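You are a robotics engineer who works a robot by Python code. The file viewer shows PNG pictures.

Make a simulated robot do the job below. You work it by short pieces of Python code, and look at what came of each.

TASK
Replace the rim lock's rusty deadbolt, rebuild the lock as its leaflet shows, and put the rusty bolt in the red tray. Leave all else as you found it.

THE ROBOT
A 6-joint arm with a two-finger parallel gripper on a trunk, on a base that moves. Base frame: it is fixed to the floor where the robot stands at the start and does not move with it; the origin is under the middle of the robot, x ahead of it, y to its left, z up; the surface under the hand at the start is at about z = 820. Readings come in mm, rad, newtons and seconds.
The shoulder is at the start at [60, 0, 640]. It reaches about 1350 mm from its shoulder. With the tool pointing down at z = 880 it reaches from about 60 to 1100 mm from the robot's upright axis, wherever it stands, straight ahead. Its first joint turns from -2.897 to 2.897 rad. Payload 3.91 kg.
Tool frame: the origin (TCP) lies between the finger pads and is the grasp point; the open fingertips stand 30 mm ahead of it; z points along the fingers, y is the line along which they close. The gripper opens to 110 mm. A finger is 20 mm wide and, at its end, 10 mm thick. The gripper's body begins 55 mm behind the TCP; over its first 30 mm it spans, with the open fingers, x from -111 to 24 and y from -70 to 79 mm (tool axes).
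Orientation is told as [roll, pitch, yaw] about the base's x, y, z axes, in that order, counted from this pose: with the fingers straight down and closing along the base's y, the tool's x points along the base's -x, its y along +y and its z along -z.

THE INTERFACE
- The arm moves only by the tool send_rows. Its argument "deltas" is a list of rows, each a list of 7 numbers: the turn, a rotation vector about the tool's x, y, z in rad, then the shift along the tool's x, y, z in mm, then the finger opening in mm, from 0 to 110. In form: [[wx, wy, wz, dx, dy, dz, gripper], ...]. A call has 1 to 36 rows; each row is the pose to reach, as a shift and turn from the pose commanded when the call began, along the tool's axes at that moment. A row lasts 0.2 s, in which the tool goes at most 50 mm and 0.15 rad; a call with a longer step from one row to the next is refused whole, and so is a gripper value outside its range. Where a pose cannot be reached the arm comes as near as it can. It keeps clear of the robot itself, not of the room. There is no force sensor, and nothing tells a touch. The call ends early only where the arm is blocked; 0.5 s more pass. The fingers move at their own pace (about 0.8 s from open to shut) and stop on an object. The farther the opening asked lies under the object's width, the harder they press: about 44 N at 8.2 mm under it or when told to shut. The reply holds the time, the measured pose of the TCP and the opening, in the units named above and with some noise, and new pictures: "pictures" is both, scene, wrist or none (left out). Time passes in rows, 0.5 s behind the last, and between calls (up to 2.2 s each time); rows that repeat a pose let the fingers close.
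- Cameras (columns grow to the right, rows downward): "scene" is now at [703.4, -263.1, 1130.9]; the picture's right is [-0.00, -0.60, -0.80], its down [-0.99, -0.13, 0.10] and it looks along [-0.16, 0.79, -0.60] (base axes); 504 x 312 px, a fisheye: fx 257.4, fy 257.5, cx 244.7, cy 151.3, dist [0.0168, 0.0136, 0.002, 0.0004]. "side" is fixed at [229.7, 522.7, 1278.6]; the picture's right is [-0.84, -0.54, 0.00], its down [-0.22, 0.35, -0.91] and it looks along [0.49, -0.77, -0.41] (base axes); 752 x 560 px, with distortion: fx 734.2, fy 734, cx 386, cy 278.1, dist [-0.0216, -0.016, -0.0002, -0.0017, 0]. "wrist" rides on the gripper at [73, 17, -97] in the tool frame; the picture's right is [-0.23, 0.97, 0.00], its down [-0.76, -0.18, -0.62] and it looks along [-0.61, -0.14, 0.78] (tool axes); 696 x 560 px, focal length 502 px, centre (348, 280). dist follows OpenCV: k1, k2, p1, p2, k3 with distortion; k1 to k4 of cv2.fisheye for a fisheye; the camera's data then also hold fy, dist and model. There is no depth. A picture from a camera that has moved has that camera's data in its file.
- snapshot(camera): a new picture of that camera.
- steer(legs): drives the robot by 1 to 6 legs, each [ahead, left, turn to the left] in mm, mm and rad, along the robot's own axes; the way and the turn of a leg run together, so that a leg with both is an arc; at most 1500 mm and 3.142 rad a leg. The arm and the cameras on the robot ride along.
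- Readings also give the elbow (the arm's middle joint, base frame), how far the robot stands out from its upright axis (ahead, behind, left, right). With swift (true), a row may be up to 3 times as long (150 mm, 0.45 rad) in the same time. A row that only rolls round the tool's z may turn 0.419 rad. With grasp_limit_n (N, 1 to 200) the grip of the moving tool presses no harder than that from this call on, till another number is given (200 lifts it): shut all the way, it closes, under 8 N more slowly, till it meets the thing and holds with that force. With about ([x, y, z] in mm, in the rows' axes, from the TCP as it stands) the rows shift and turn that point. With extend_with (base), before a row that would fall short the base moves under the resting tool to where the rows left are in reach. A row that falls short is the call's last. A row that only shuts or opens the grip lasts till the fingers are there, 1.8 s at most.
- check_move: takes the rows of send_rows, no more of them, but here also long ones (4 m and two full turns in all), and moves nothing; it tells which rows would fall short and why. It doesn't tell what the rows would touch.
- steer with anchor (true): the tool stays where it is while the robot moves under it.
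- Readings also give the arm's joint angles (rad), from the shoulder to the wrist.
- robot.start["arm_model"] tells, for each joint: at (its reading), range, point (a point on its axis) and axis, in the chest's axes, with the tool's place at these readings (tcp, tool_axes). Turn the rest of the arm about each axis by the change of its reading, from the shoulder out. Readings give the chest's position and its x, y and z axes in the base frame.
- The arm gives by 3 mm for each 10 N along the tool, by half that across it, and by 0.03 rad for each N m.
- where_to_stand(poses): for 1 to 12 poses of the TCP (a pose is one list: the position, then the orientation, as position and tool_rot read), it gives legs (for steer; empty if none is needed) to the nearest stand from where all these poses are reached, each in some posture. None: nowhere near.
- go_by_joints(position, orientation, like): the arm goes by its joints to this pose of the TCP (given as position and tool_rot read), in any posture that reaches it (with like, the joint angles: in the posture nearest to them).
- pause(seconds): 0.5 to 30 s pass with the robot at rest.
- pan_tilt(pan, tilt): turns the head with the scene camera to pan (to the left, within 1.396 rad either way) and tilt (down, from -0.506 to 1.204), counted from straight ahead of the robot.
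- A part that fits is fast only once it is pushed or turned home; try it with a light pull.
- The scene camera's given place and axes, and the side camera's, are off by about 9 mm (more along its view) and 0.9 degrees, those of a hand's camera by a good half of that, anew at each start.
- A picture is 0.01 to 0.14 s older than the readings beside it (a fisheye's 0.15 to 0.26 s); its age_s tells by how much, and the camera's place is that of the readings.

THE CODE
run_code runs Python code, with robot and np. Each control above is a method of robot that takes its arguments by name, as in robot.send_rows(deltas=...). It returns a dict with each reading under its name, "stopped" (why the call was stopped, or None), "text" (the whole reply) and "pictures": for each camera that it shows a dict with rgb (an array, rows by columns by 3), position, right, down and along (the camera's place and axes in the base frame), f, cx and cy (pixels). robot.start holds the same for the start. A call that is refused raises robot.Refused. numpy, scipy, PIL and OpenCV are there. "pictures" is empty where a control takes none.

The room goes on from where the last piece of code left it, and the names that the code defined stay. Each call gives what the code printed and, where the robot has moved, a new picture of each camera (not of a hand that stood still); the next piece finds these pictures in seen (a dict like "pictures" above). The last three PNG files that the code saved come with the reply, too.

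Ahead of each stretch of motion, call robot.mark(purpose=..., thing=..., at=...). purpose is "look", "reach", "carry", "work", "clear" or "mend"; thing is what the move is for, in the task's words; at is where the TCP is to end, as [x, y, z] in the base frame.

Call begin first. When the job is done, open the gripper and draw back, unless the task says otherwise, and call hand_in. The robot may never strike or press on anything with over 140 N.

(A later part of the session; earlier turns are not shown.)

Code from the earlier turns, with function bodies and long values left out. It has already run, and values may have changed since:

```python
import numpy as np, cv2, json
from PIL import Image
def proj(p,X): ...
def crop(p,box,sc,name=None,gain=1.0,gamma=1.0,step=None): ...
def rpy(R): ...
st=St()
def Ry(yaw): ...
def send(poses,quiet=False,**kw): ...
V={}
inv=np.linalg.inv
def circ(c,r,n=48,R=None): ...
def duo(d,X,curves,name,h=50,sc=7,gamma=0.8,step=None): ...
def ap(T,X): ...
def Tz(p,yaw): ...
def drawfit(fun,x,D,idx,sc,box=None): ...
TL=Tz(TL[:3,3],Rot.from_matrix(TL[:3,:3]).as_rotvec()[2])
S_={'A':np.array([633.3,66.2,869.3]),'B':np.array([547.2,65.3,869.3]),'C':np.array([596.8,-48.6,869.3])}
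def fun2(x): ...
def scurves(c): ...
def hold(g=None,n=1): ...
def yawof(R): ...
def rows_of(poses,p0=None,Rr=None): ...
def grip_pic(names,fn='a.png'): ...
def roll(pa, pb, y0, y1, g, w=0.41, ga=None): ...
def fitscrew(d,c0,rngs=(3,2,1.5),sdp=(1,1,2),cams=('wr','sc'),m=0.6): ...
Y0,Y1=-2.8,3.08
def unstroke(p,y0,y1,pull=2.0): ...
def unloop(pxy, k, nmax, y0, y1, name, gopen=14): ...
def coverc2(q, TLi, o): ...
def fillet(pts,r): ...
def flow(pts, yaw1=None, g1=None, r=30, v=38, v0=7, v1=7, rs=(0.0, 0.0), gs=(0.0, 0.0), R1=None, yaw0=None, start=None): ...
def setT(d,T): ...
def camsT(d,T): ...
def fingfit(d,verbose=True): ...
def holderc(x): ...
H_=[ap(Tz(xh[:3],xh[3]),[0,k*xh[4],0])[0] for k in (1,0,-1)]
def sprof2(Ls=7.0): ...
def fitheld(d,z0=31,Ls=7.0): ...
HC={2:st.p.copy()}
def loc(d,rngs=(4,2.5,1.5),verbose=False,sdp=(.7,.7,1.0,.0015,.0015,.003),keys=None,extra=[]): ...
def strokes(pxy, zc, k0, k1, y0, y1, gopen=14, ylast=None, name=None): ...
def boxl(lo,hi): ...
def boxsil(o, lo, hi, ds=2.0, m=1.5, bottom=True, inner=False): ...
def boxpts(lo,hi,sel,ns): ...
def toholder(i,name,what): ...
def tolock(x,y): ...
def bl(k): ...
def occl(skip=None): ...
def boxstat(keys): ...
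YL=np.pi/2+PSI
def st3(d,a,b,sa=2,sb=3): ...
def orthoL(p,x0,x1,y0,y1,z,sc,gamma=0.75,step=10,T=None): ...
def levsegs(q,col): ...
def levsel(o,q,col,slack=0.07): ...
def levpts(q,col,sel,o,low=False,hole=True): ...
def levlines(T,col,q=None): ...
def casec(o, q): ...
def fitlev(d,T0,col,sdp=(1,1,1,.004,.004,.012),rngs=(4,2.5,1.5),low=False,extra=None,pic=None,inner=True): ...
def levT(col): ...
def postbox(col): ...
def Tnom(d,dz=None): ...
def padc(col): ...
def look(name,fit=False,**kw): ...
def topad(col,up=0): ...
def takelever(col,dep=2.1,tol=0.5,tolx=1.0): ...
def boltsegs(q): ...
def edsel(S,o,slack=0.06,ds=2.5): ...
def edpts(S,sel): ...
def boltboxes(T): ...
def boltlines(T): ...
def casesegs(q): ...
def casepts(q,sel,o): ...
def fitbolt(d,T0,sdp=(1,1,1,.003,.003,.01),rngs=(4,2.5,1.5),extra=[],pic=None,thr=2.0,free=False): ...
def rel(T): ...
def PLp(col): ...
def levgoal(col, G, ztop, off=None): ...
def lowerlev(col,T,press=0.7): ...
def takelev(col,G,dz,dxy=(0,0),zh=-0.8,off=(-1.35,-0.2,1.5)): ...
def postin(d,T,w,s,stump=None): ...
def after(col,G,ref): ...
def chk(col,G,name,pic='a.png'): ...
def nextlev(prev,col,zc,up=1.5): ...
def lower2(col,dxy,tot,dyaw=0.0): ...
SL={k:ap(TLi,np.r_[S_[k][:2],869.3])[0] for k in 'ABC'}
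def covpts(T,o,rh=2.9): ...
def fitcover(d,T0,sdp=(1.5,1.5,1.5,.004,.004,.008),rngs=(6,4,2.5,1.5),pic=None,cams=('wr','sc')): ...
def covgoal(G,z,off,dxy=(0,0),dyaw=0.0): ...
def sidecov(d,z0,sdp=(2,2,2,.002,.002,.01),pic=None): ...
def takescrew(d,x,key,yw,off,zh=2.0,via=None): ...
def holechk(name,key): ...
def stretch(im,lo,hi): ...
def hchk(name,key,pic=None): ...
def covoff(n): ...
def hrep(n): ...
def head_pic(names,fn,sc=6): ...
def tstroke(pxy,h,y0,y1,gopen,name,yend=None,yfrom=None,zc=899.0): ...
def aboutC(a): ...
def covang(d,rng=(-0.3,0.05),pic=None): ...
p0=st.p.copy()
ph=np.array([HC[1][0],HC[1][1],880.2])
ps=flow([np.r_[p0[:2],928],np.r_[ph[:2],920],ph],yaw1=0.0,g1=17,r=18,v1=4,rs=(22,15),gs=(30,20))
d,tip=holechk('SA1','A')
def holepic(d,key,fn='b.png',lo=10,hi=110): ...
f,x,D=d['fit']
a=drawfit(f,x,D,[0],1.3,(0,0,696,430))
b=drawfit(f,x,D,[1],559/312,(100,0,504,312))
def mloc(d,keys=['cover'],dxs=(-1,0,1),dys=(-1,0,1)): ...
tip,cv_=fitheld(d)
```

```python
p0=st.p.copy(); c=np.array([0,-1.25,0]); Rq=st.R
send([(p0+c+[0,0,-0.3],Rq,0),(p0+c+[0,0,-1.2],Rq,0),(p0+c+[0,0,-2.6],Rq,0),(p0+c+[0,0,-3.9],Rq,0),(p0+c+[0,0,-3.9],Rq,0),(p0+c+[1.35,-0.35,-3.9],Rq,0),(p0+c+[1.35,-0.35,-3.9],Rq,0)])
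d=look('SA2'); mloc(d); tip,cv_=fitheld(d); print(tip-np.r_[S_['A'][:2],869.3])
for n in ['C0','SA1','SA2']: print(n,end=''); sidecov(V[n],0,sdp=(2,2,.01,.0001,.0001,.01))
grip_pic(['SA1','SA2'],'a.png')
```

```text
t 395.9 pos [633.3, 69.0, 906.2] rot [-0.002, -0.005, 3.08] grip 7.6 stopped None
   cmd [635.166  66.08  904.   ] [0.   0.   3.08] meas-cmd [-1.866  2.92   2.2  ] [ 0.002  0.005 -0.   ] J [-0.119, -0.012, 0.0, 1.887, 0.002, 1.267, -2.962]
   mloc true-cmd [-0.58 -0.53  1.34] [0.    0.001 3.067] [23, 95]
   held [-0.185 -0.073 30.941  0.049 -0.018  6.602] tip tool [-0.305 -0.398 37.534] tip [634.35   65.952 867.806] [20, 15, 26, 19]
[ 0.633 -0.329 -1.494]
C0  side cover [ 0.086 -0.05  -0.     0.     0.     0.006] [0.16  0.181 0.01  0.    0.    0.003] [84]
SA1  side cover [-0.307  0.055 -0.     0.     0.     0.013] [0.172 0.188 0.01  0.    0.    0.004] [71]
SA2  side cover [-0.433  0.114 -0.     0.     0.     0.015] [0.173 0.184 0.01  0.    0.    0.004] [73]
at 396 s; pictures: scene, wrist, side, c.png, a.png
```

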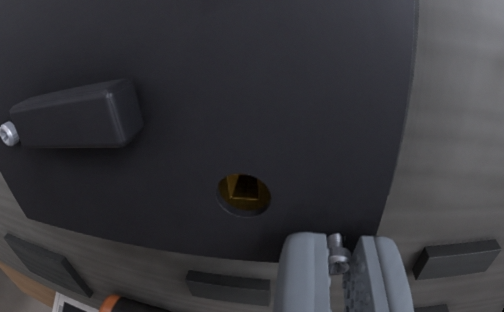

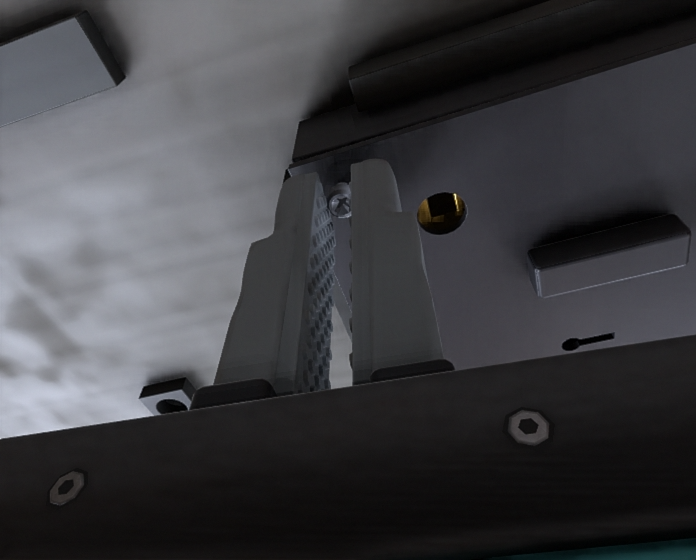

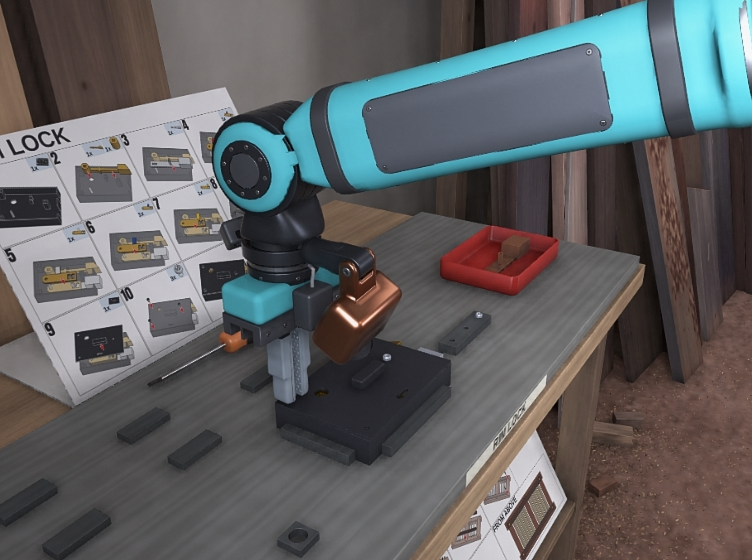

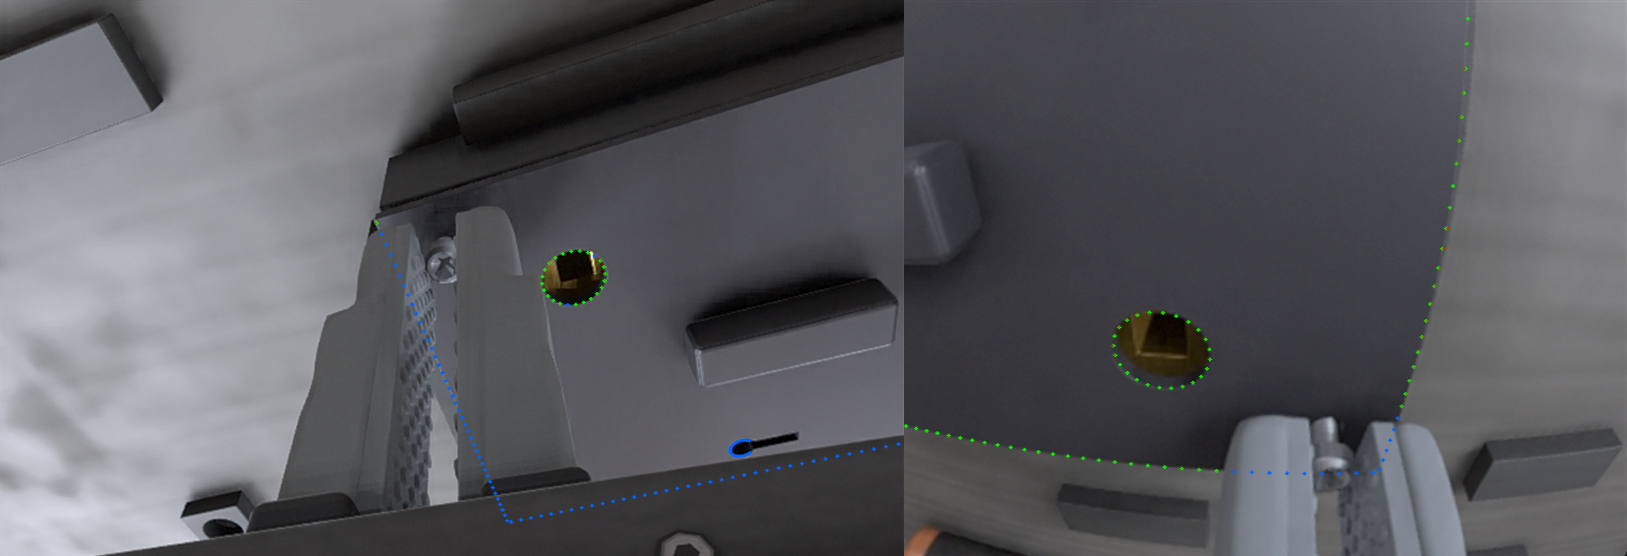

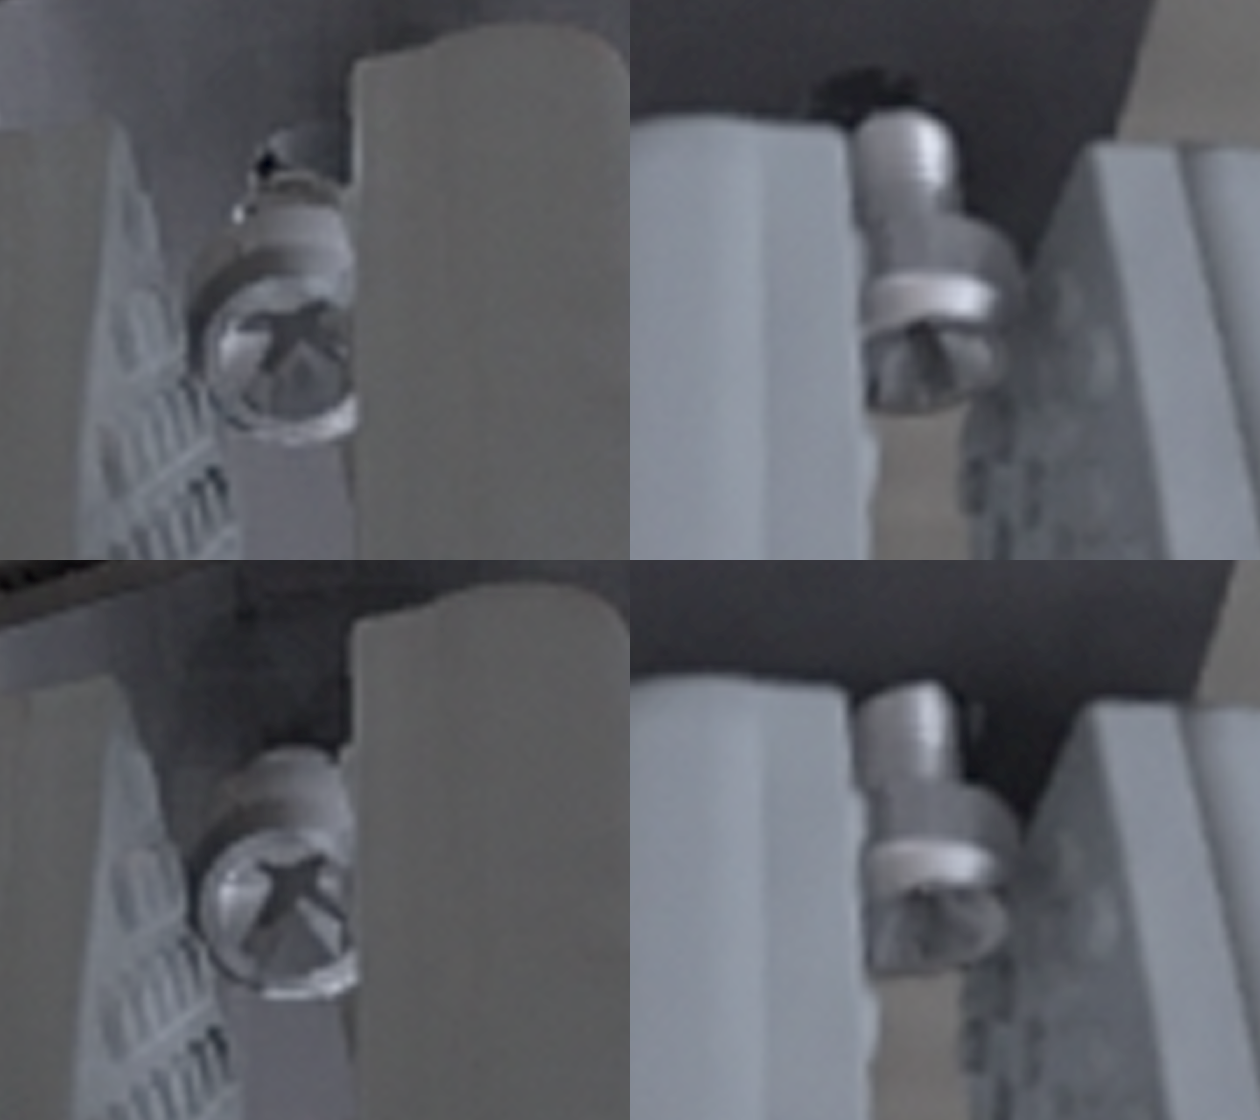

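```python
p0=st.p.copy()
send([(p0+[0.9,-0.1,-0.3],Rq,0)]*2)
d=look('SA3'); mloc(d); tip,cv_=fitheld(d); print(tip-np.r_[S_['A'][:2],869.3])
for n in ['C0','SA2','SA3']: print(n,end=''); sidecov(V[n],0,sdp=(2,2,.01,.0001,.0001,.01))
grip_pic(['SA2','SA3'],'a.png')
```

```text
t 396.7 pos [634.0, 68.6, 905.0] rot [-0.002, -0.011, 3.081] grip 7.6 stopped None
   cmd [636.066  65.98  903.7  ] [0.   0.   3.08] meas-cmd [-2.066  2.62   1.3  ] [0.003 0.011 0.001] J [-0.119, -0.009, 0.0, 1.887, 0.003, 1.271, -2.964]
   mloc true-cmd [-1.54 -0.77  0.5 ] [-0.     0.001  3.072] [22, 91]
   held [ 0.124 -0.122 31.077 -0.006  0.     6.532] tip tool [ 0.125 -0.083 37.609] tip [634.683  65.289 866.588] [25, 6, 23, 11]
[ 0.966 -0.991 -2.712]
C0  side cover [ 0.086 -0.05  -0.     0.     0.     0.006] [0.16  0.181 0.01  0.    0.    0.003] [84]
SA2  side cover [-0.433  0.114 -0.     0.     0.     0.015] [0.173 0.184 0.01  0.    0.    0.004] [73]
SA3  side cover [ 0.077  0.181 -0.     0.     0.     0.011] [0.175 0.188 0.01  0.    0.    0.004] [73]
at 397 s; pictures: scene, wrist, side, c.png, a.png
```

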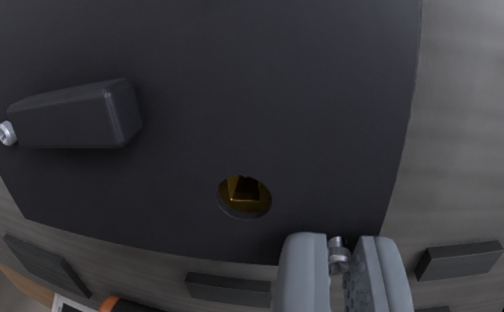

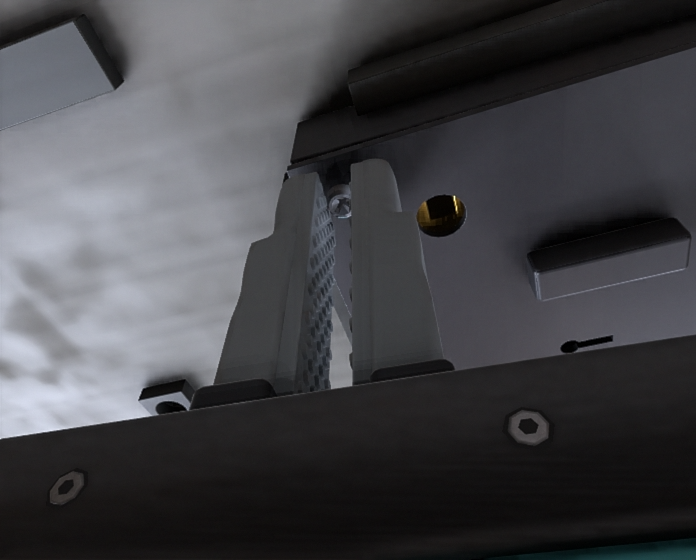

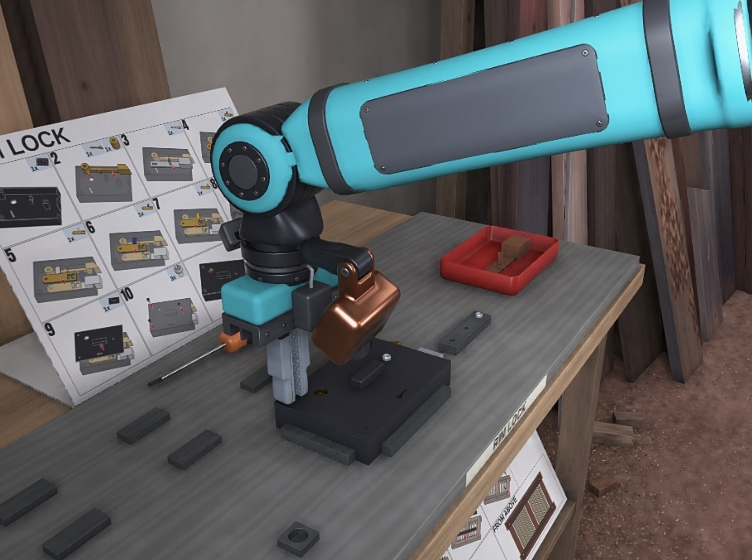

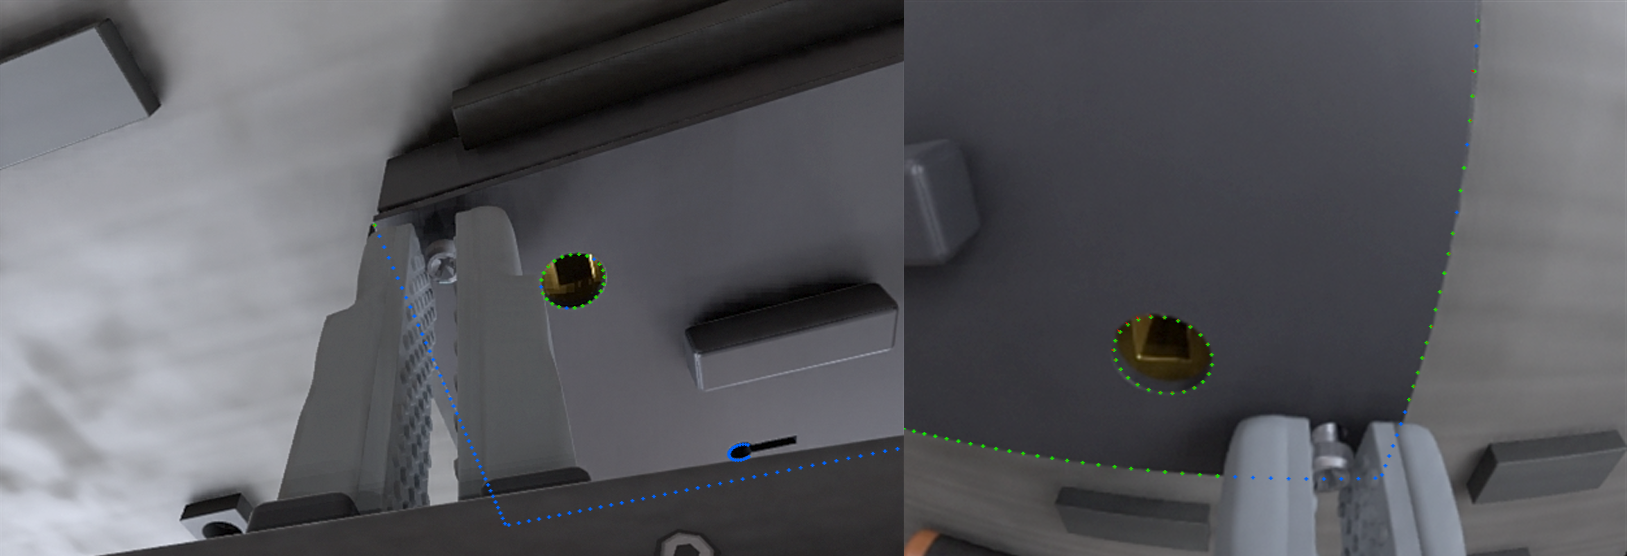

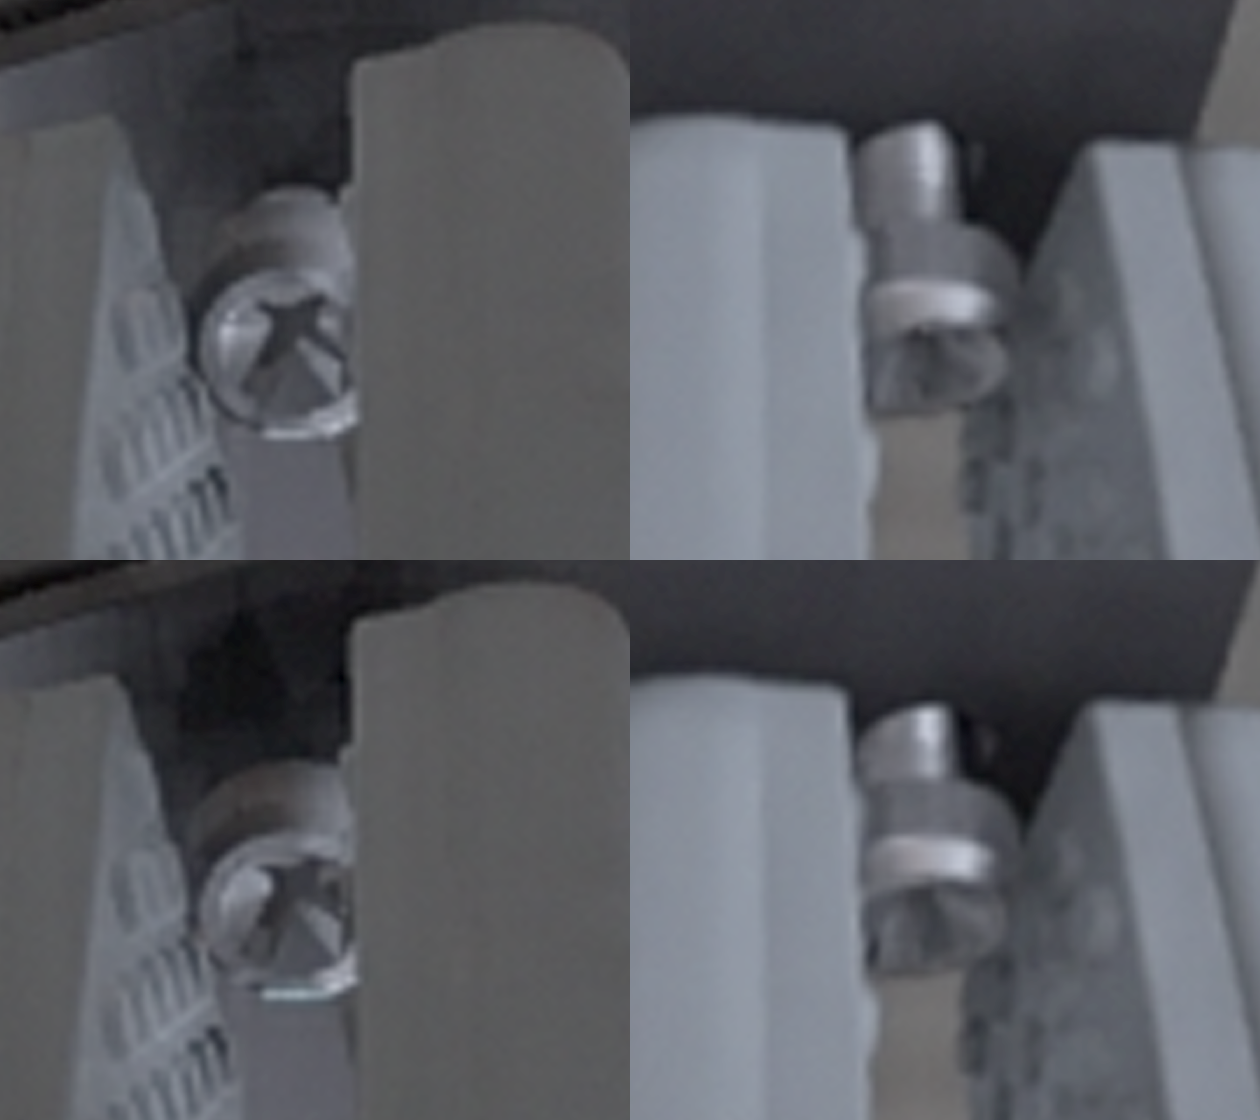

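```python
pA2=np.array([635.0,66.6])
robot.mark(purpose='work',thing='cover screw',at=[*pA2,900.9])
send([(np.r_[pA2,903.5],st.R,0),(np.r_[pA2,902.4],st.R,0),(np.r_[pA2,901.6],st.R,0)]+roll(np.r_[pA2,901.3],np.r_[pA2,901.0],Y1,Y0,0))
def hrep(n,key=None):
    d=V[n]; mloc(d); tip,cv_=fitheld(d); b=cv_[0].mean(0); zt=ap(inv(d['T']),b)[0][2]
    print(n,'   head base over cover',round(b[2]-869.3,2),'z_tool',round(zt,2), '' if key is None else (b[:2]-S_[key][:2]).round(2))
d=look('SA4'); hrep('SA4','A'); grip_pic(['SA3','SA4'],'a.png')
for n in ['C0','SA4']: print(n,end=''); sidecov(V[n],0,sdp=(2,2,.01,.0001,.0001,.01))
```

```text
t 401.2 pos [633.3, 67.8, 905.3] rot [0.002, -0.001, -2.799] grip 7.6 stopped None
   cmd [635.   66.6 901. ] [ 0.   0.  -2.8] meas-cmd [-1.7  1.2  4.3] [-0.002  0.     0.001] J [-0.12, -0.012, 0.0, 1.89, -0.002, 1.262, 2.922]
   mloc true-cmd [-0.04 -1.03  2.02] [ 0.002  0.002 -2.803] [5, 73]
   held [ 0.076 -0.09  31.048 -0.014  0.002  6.578] tip tool [ 0.089  0.002 37.625] tip [635.148  65.567 865.391] [26, 9, 24, 12]
SA4    head base over cover 2.67 z_tool 31.05 [ 1.45 -0.6 ]
C0  side cover [ 0.086 -0.05  -0.     0.     0.     0.006] [0.16  0.181 0.01  0.    0.    0.003] [84]
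SA4  side cover [ 0.138  0.201 -0.    -0.     0.     0.01 ] [0.178 0.194 0.01  0.    0.    0.004] [68]
at 401 s; pictures: scene, wrist, side, c.png, a.png
```

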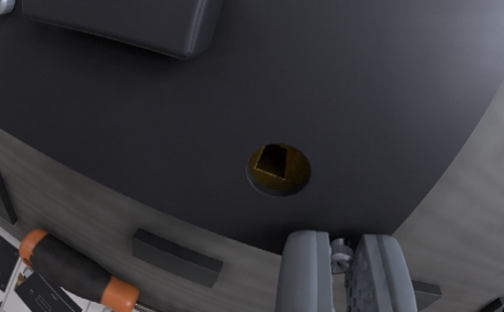

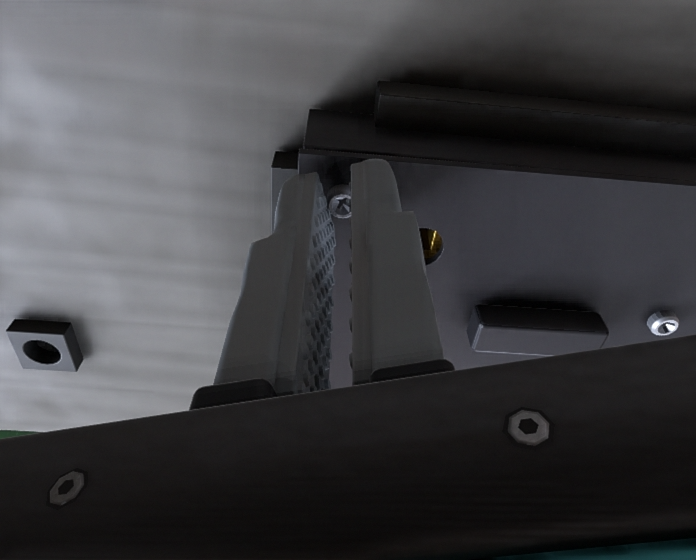

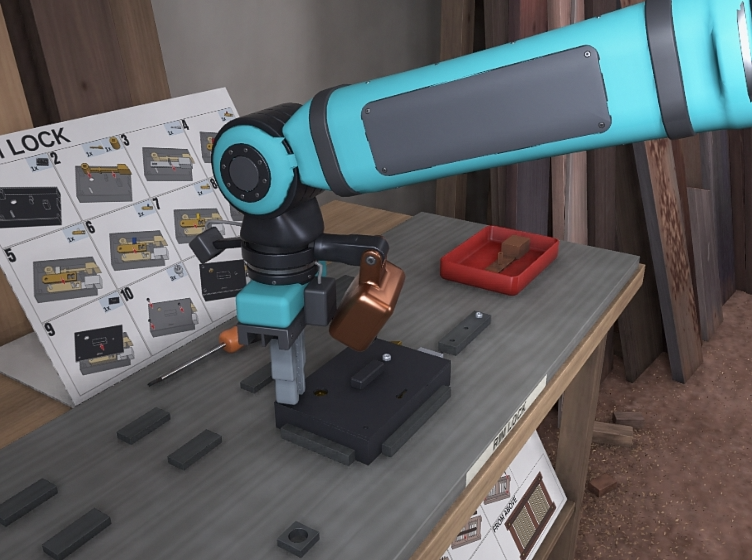

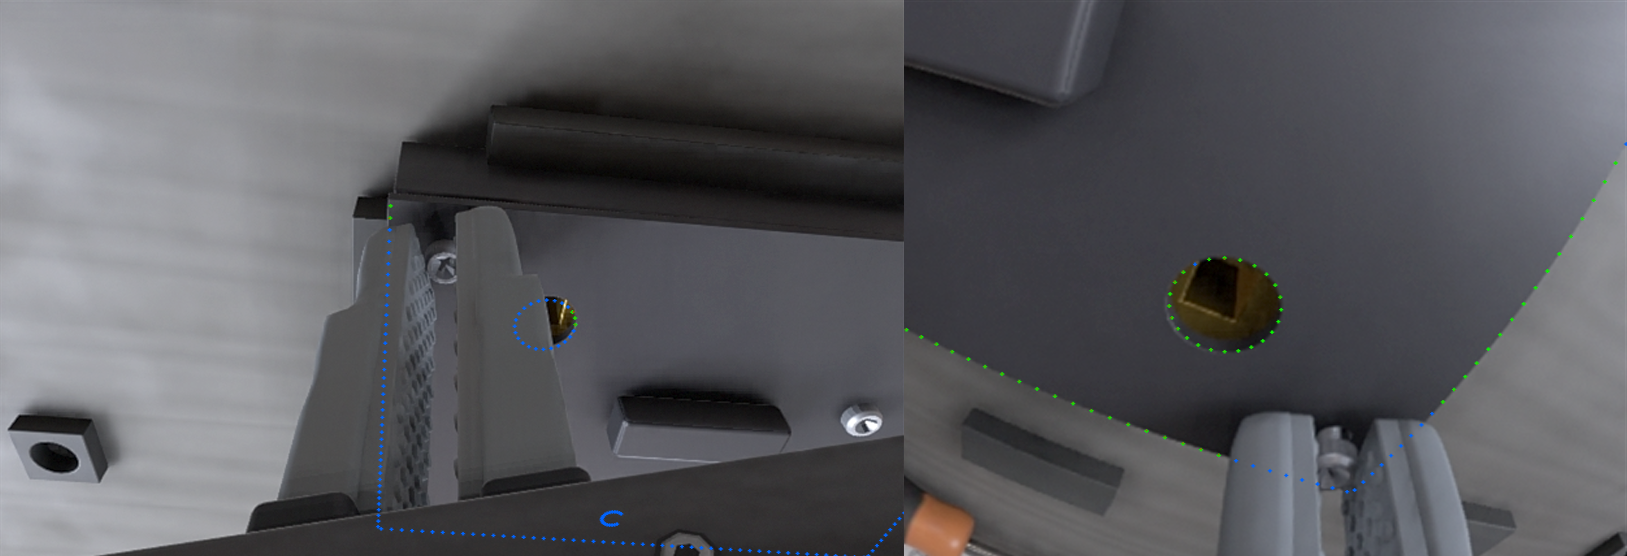

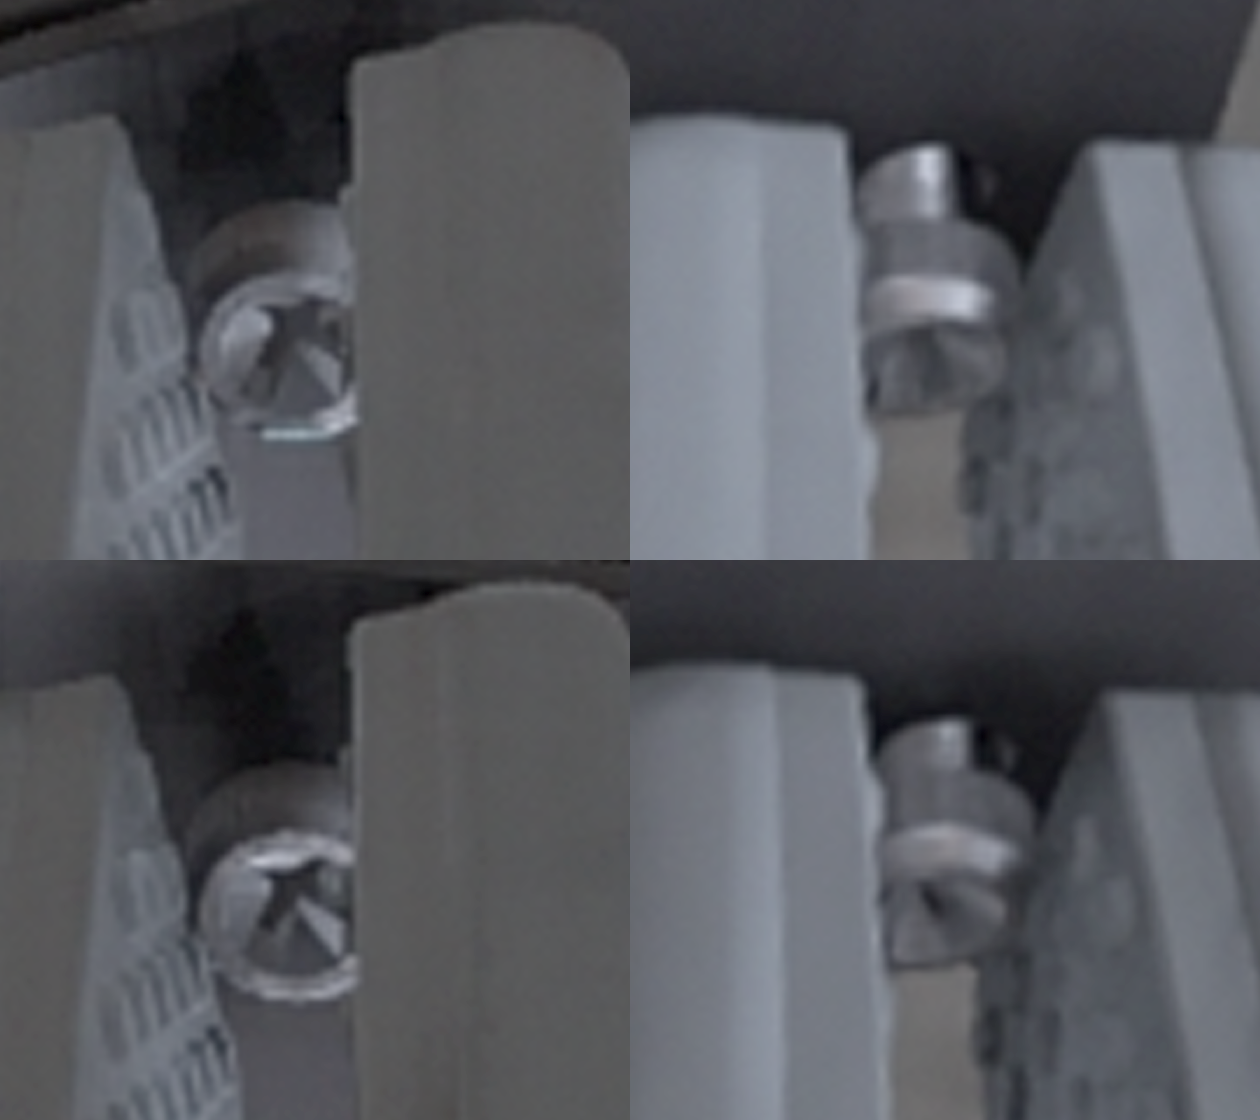

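```python
for k,h in [(2,3.1),(3,2.35),(4,1.6)]:
    d=tstroke(pA2,h,Y0,Y1,14,'TA%d'%k,zc=899.4)
for k in (2,3,4): hrep('TA%da'%k,'A')
head_pic(['TA2a','TA2b','TA3a','TA3b','TA4a','TA4b'],'a.png')
print('now',end=''); sidecov(d,0,sdp=(2,2,.01,.0001,.0001,.01))
```

```text
t 409.7 pos [633.6, 69.6, 903.4] rot [0.0, -0.004, -2.803] grip 7.8 stopped None
   cmd [635.    66.6  901.75] [ 0.   0.  -2.8] meas-cmd [-1.4   3.    1.65] [-0.001  0.004 -0.003] J [-0.12, -0.01, 0.0, 1.892, -0.002, 1.262, 2.923]
t 417.9 pos [633.3, 67.7, 902.5] rot [0.001, 0.0, -2.802] grip 7.9 stopped None
   cmd [635.   66.6 901. ] [ 0.   0.  -2.8] meas-cmd [-1.7  1.1  1.5] [-0.001 -0.    -0.002] J [-0.119, -0.012, 0.0, 1.894, 0.0, 1.257, 2.922]
t 426.3 pos [634.6, 68.3, 900.6] rot [-0.001, 0.0, -2.8] grip 7.8 stopped None
   cmd [635.    66.6  900.25] [ 0.   0.  -2.8] meas-cmd [-0.4   1.7   0.35] [0.001 0.    0.   ] J [-0.119, -0.01, 0.0, 1.894, 0.0, 1.257, 2.918]
   mloc true-cmd [-0.95 -1.12  0.81] [0.002 0.002 3.073] [19, 89]
   held [ 0.567 -0.003 30.882 -0.062  0.006  6.941] tip tool [ 0.606  0.424 37.81 ] tip [634.707  64.927 865.506] [24, 6, 24, 12]
TA2a    head base over cover 3.13 z_tool 30.88 [ 1.06 -0.91]
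   mloc true-cmd [-1.21 -1.05  0.93] [0.003 0.002 3.073] [18, 89]
   held [ 0.731 -0.116 31.068  0.053  0.002  7.221] tip tool [ 0.746 -0.496 38.279] tip [634.63   65.885 864.404] [29, 9, 27, 12]
TA3a    head base over cover 2.32 z_tool 31.07 [ 0.95 -0.76]
   mloc true-cmd [-0.55 -1.19  0.75] [0.002 0.002 3.074] [16, 91]
   held [ 0.139 -0.169 31.049  0.039 -0.     7.132] tip tool [ 0.138 -0.445 38.176] tip [634.687  65.772 863.574] [30, 10, 25, 7]
TA4a    head base over cover 1.4 z_tool 31.05 [ 1.03 -0.78]
now  side cover [ 0.224  0.118  0.    -0.     0.     0.01 ] [0.17  0.188 0.01  0.    0.    0.004] [68]
at 426 s; pictures: scene, wrist, side, c.png, a.png
```

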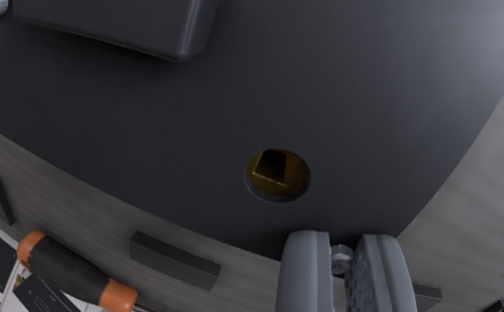

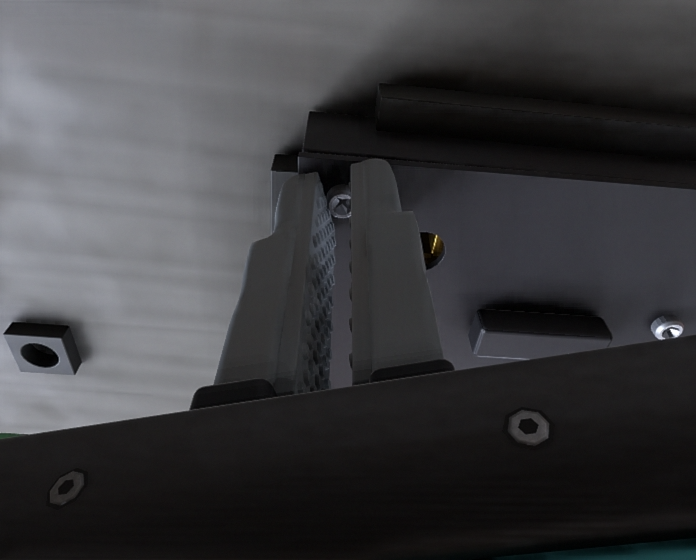

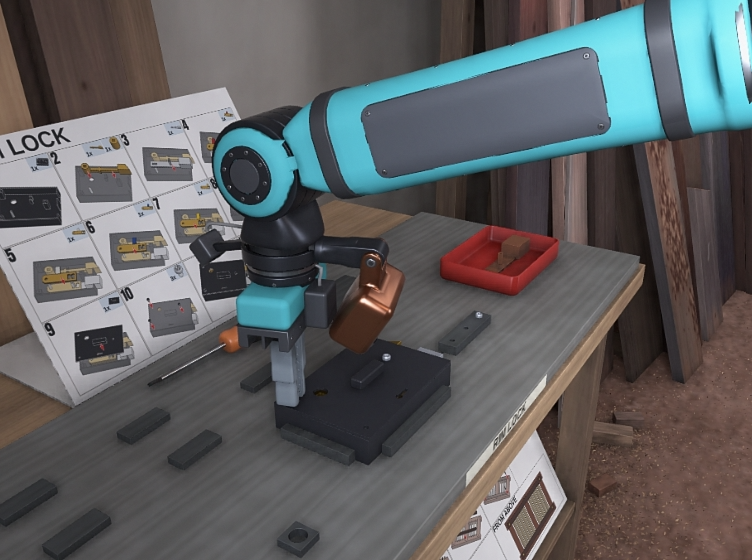

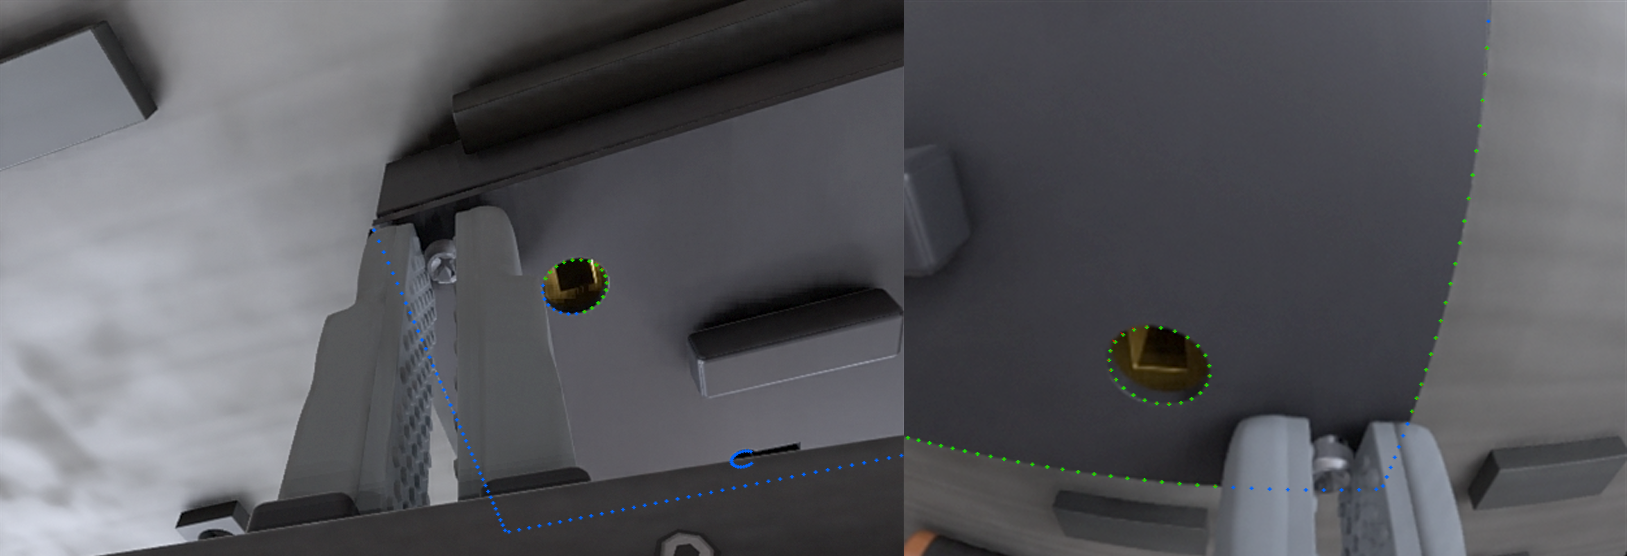

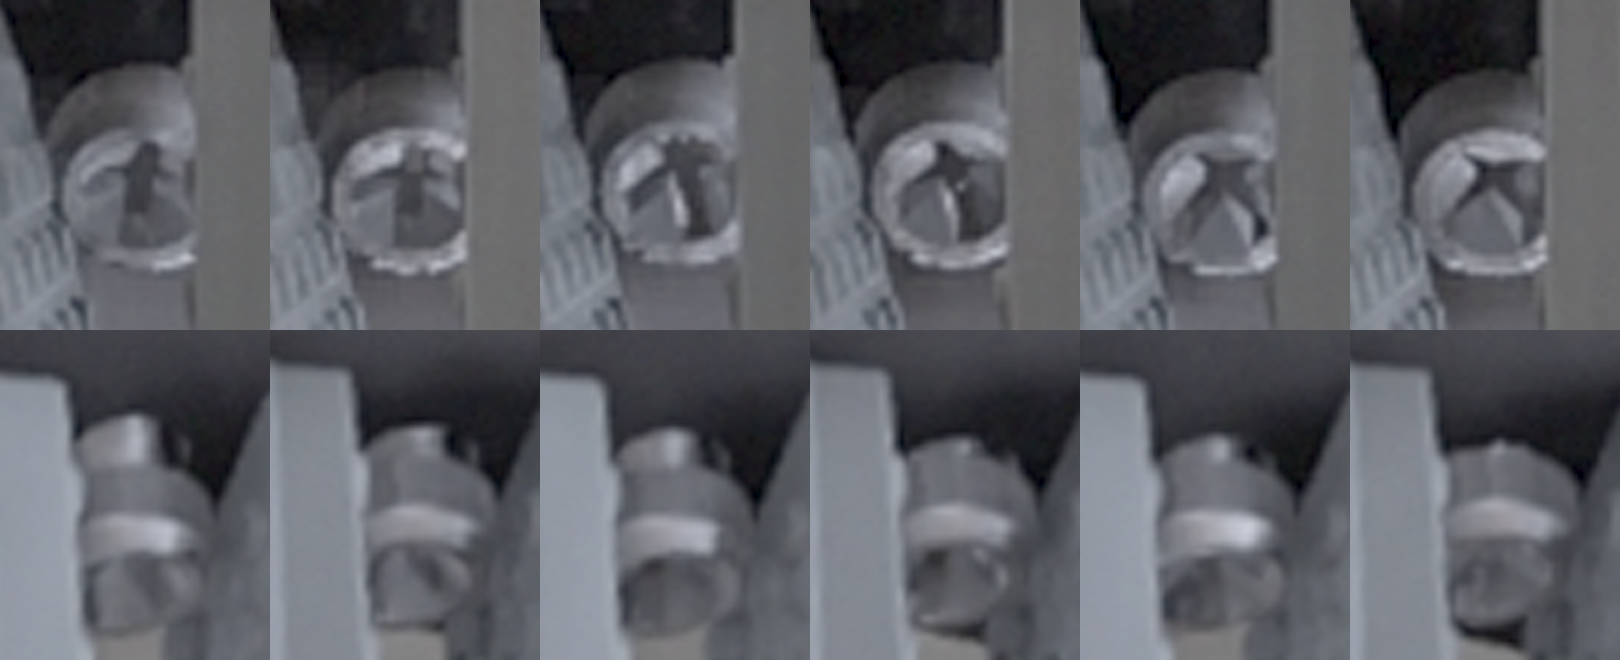

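```python
yk=YL-np.pi+0.006
pk=np.array([592.3,-3.0,900.6]); p0=st.p.copy()
robot.mark(purpose='mend',thing='cover',at=list(pk))
send(hold(15),quiet=True)
ps=flow([np.r_[p0[:2],924],np.r_[pk[:2],924],pk],yaw1=yk,g1=22,r=10,v1=4,rs=(8,16),gs=(8,20))
send(ps+ps[-1:])
d=look('K12'); T=fitcover(d,TL@Tz([0.2,0.8,0],0.006)); 
print('now',end=''); sidecov(d,0,sdp=(2,2,.01,.0001,.0001,.01))
xs=fitscrew(d,np.r_[S_['C'][:2],869.5],rngs=(6,4,2.5,1.5),sdp=(2,2,2)); print('screw in cover',ap(inv(T),xs)[0].round(2),SL['C'])
```

```text
t 430.3 pos [590.9, -2.3, 902.8] rot [0.0, -0.002, -1.555] grip 22.7 stopped None
   cmd [592.3  -3.  900.6] [ 0.     0.    -1.555] meas-cmd [-1.4  0.7  2.2] [-0.002 -0.    -0.   ] J [0.003, -0.089, 0.0, 1.974, 0.0, 1.255, 1.552]
   cover in tool [ 1.93  0.47 33.58] [-0.005 -0.012  3.135] | lock [-0.07  0.96 -1.38] [-0.002  0.007  0.01 ] n [80, 58] sd [0.046 0.058 0.047 0.001 0.002 0.001]
now  side cover [ 0.12   0.211 -0.    -0.     0.     0.012] [0.162 0.179 0.01  0.    0.    0.003] [85]
   screw [597.248 -48.451 867.719] in tool [-44.971   5.817  33.736] n [15, 43]
screw in cover [  5.06 -46.93  -0.25] [  4.906 -45.889   0.003]
at 430 s; pictures: scene, wrist, side
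```

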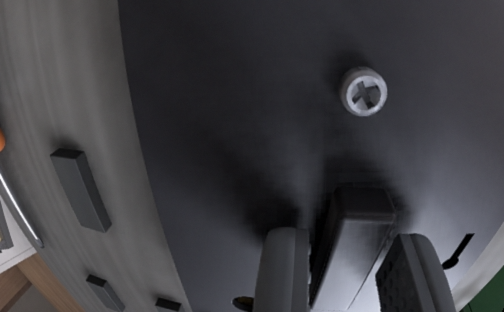

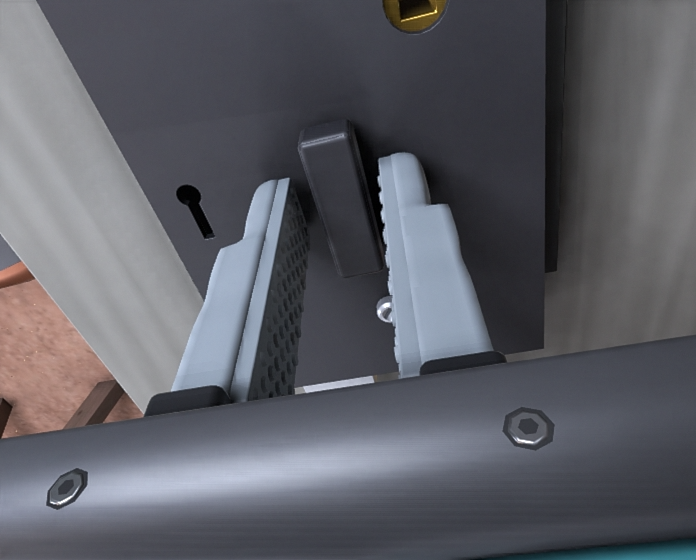

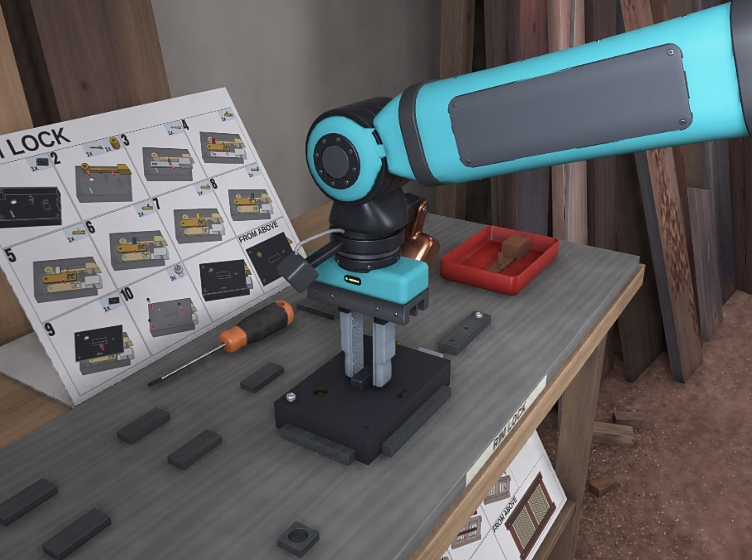

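```python
p0=st.p+[0.5,0,0]
send([(p0,st.R,20),(p0,st.R,0)],quiet=True)
d=look('K13'); print('gripped',end=''); x=sidecov(d,0,sdp=(2,2,.01,.0001,.0001,.01))
dl=np.array([0.1,-0.6])-x[:2]; dyaw=0.0035-x[5]; print(dl,dyaw)
p1=st.p+np.r_[np.clip(dl,-1.3,1.3),0]; R1=Ry(yawof(st.R)+float(np.clip(dyaw,-0.012,0.012)))
send([(p1,R1,0)]*2)
d=look('K14')
for n in ['L0','K14']: print(n,end=''); sidecov(V[n],0,sdp=(2,2,.01,.0001,.0001,.01))
```

```text
gripped  side cover [-0.03   0.245 -0.     0.     0.     0.007] [0.161 0.179 0.01  0.    0.    0.003] [85]
[ 0.13  -0.845] -0.0034932176521852852
t 431.5 pos [590.8, -2.6, 902.5] rot [-0.002, -0.002, -1.553] grip 13.8 stopped None
   cmd [592.93   -3.845 900.6  ] [ 0.     0.    -1.558] meas-cmd [-2.13   1.245  1.9  ] [-0.002  0.002  0.005] J [0.003, -0.087, 0.0, 1.972, 0.0, 1.257, 1.552]
L0  side cover [ 0.05  -0.649 -0.     0.     0.     0.003] [0.165 0.188 0.01  0.    0.    0.003] [84]
K14  side cover [ 0.295  0.264 -0.    -0.     0.     0.006] [0.161 0.176 0.01  0.    0.    0.003] [85]
at 432 s; pictures: scene, wrist, side
```

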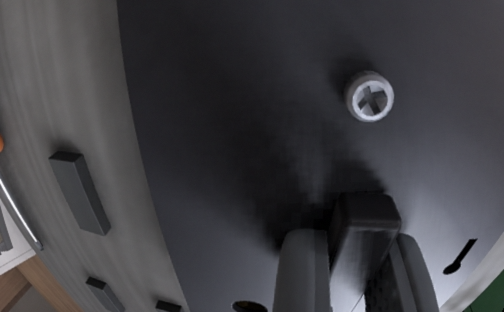

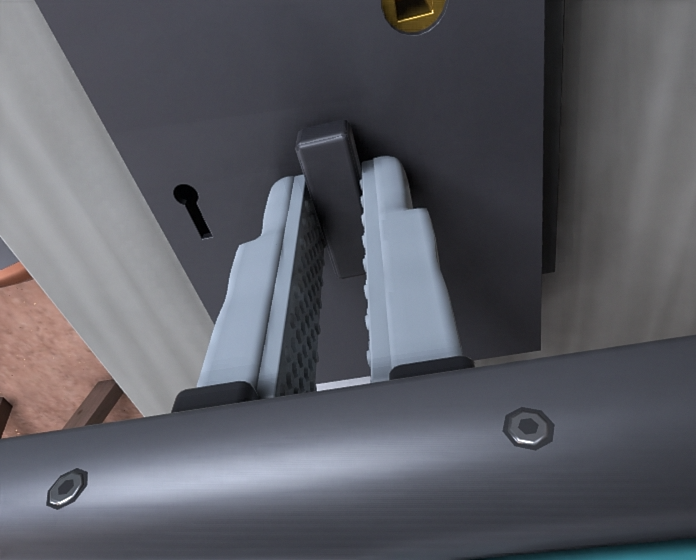

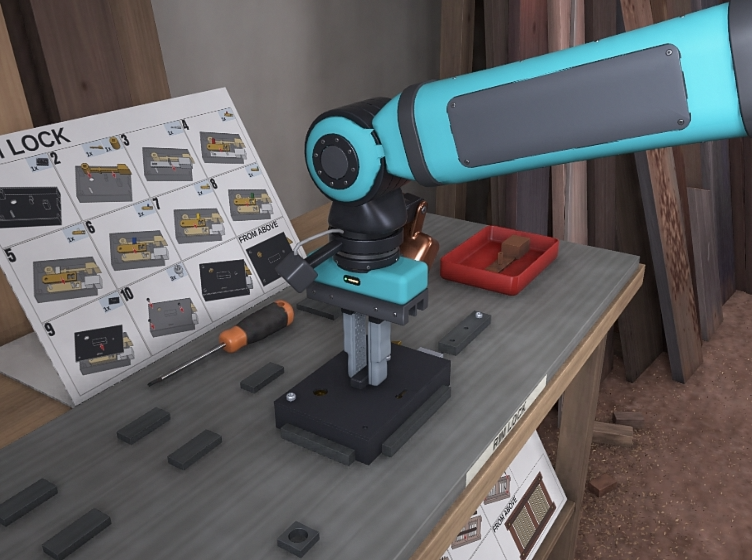

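```python
p1=st.p+[-0.1,-1.0,0.4]
send([(p1,st.R,0)]*2)
d=look('K15')
for n in ['L0','K15']: print(n,end=''); sidecov(V[n],0,sdp=(2,2,.01,.0001,.0001,.01))
A=[crop(V[n]['scene'],(320,50,420,150),4,gamma=0.7,step=10) for n in ['K13','K14','K15']]
Image.fromarray(np.hstack(A)).save('a.png')
```

```text
t 432.1 pos [590.1, -2.7, 903.8] rot [-0.002, -0.004, -1.555] grip 13.8 stopped None
   cmd [592.83   -4.845 901.   ] [ 0.     0.    -1.558] meas-cmd [-2.73   2.145  2.8  ] [-0.004  0.002  0.003] J [0.005, -0.087, 0.0, 1.972, -0.002, 1.257, 1.55]
L0  side cover [ 0.05  -0.649 -0.     0.     0.     0.003] [0.165 0.188 0.01  0.    0.    0.003] [84]
K15  side cover [ 0.268 -0.451 -0.     0.     0.     0.007] [0.16  0.183 0.01  0.    0.    0.003] [85]
at 432 s; pictures: scene, wrist, side, a.png
```

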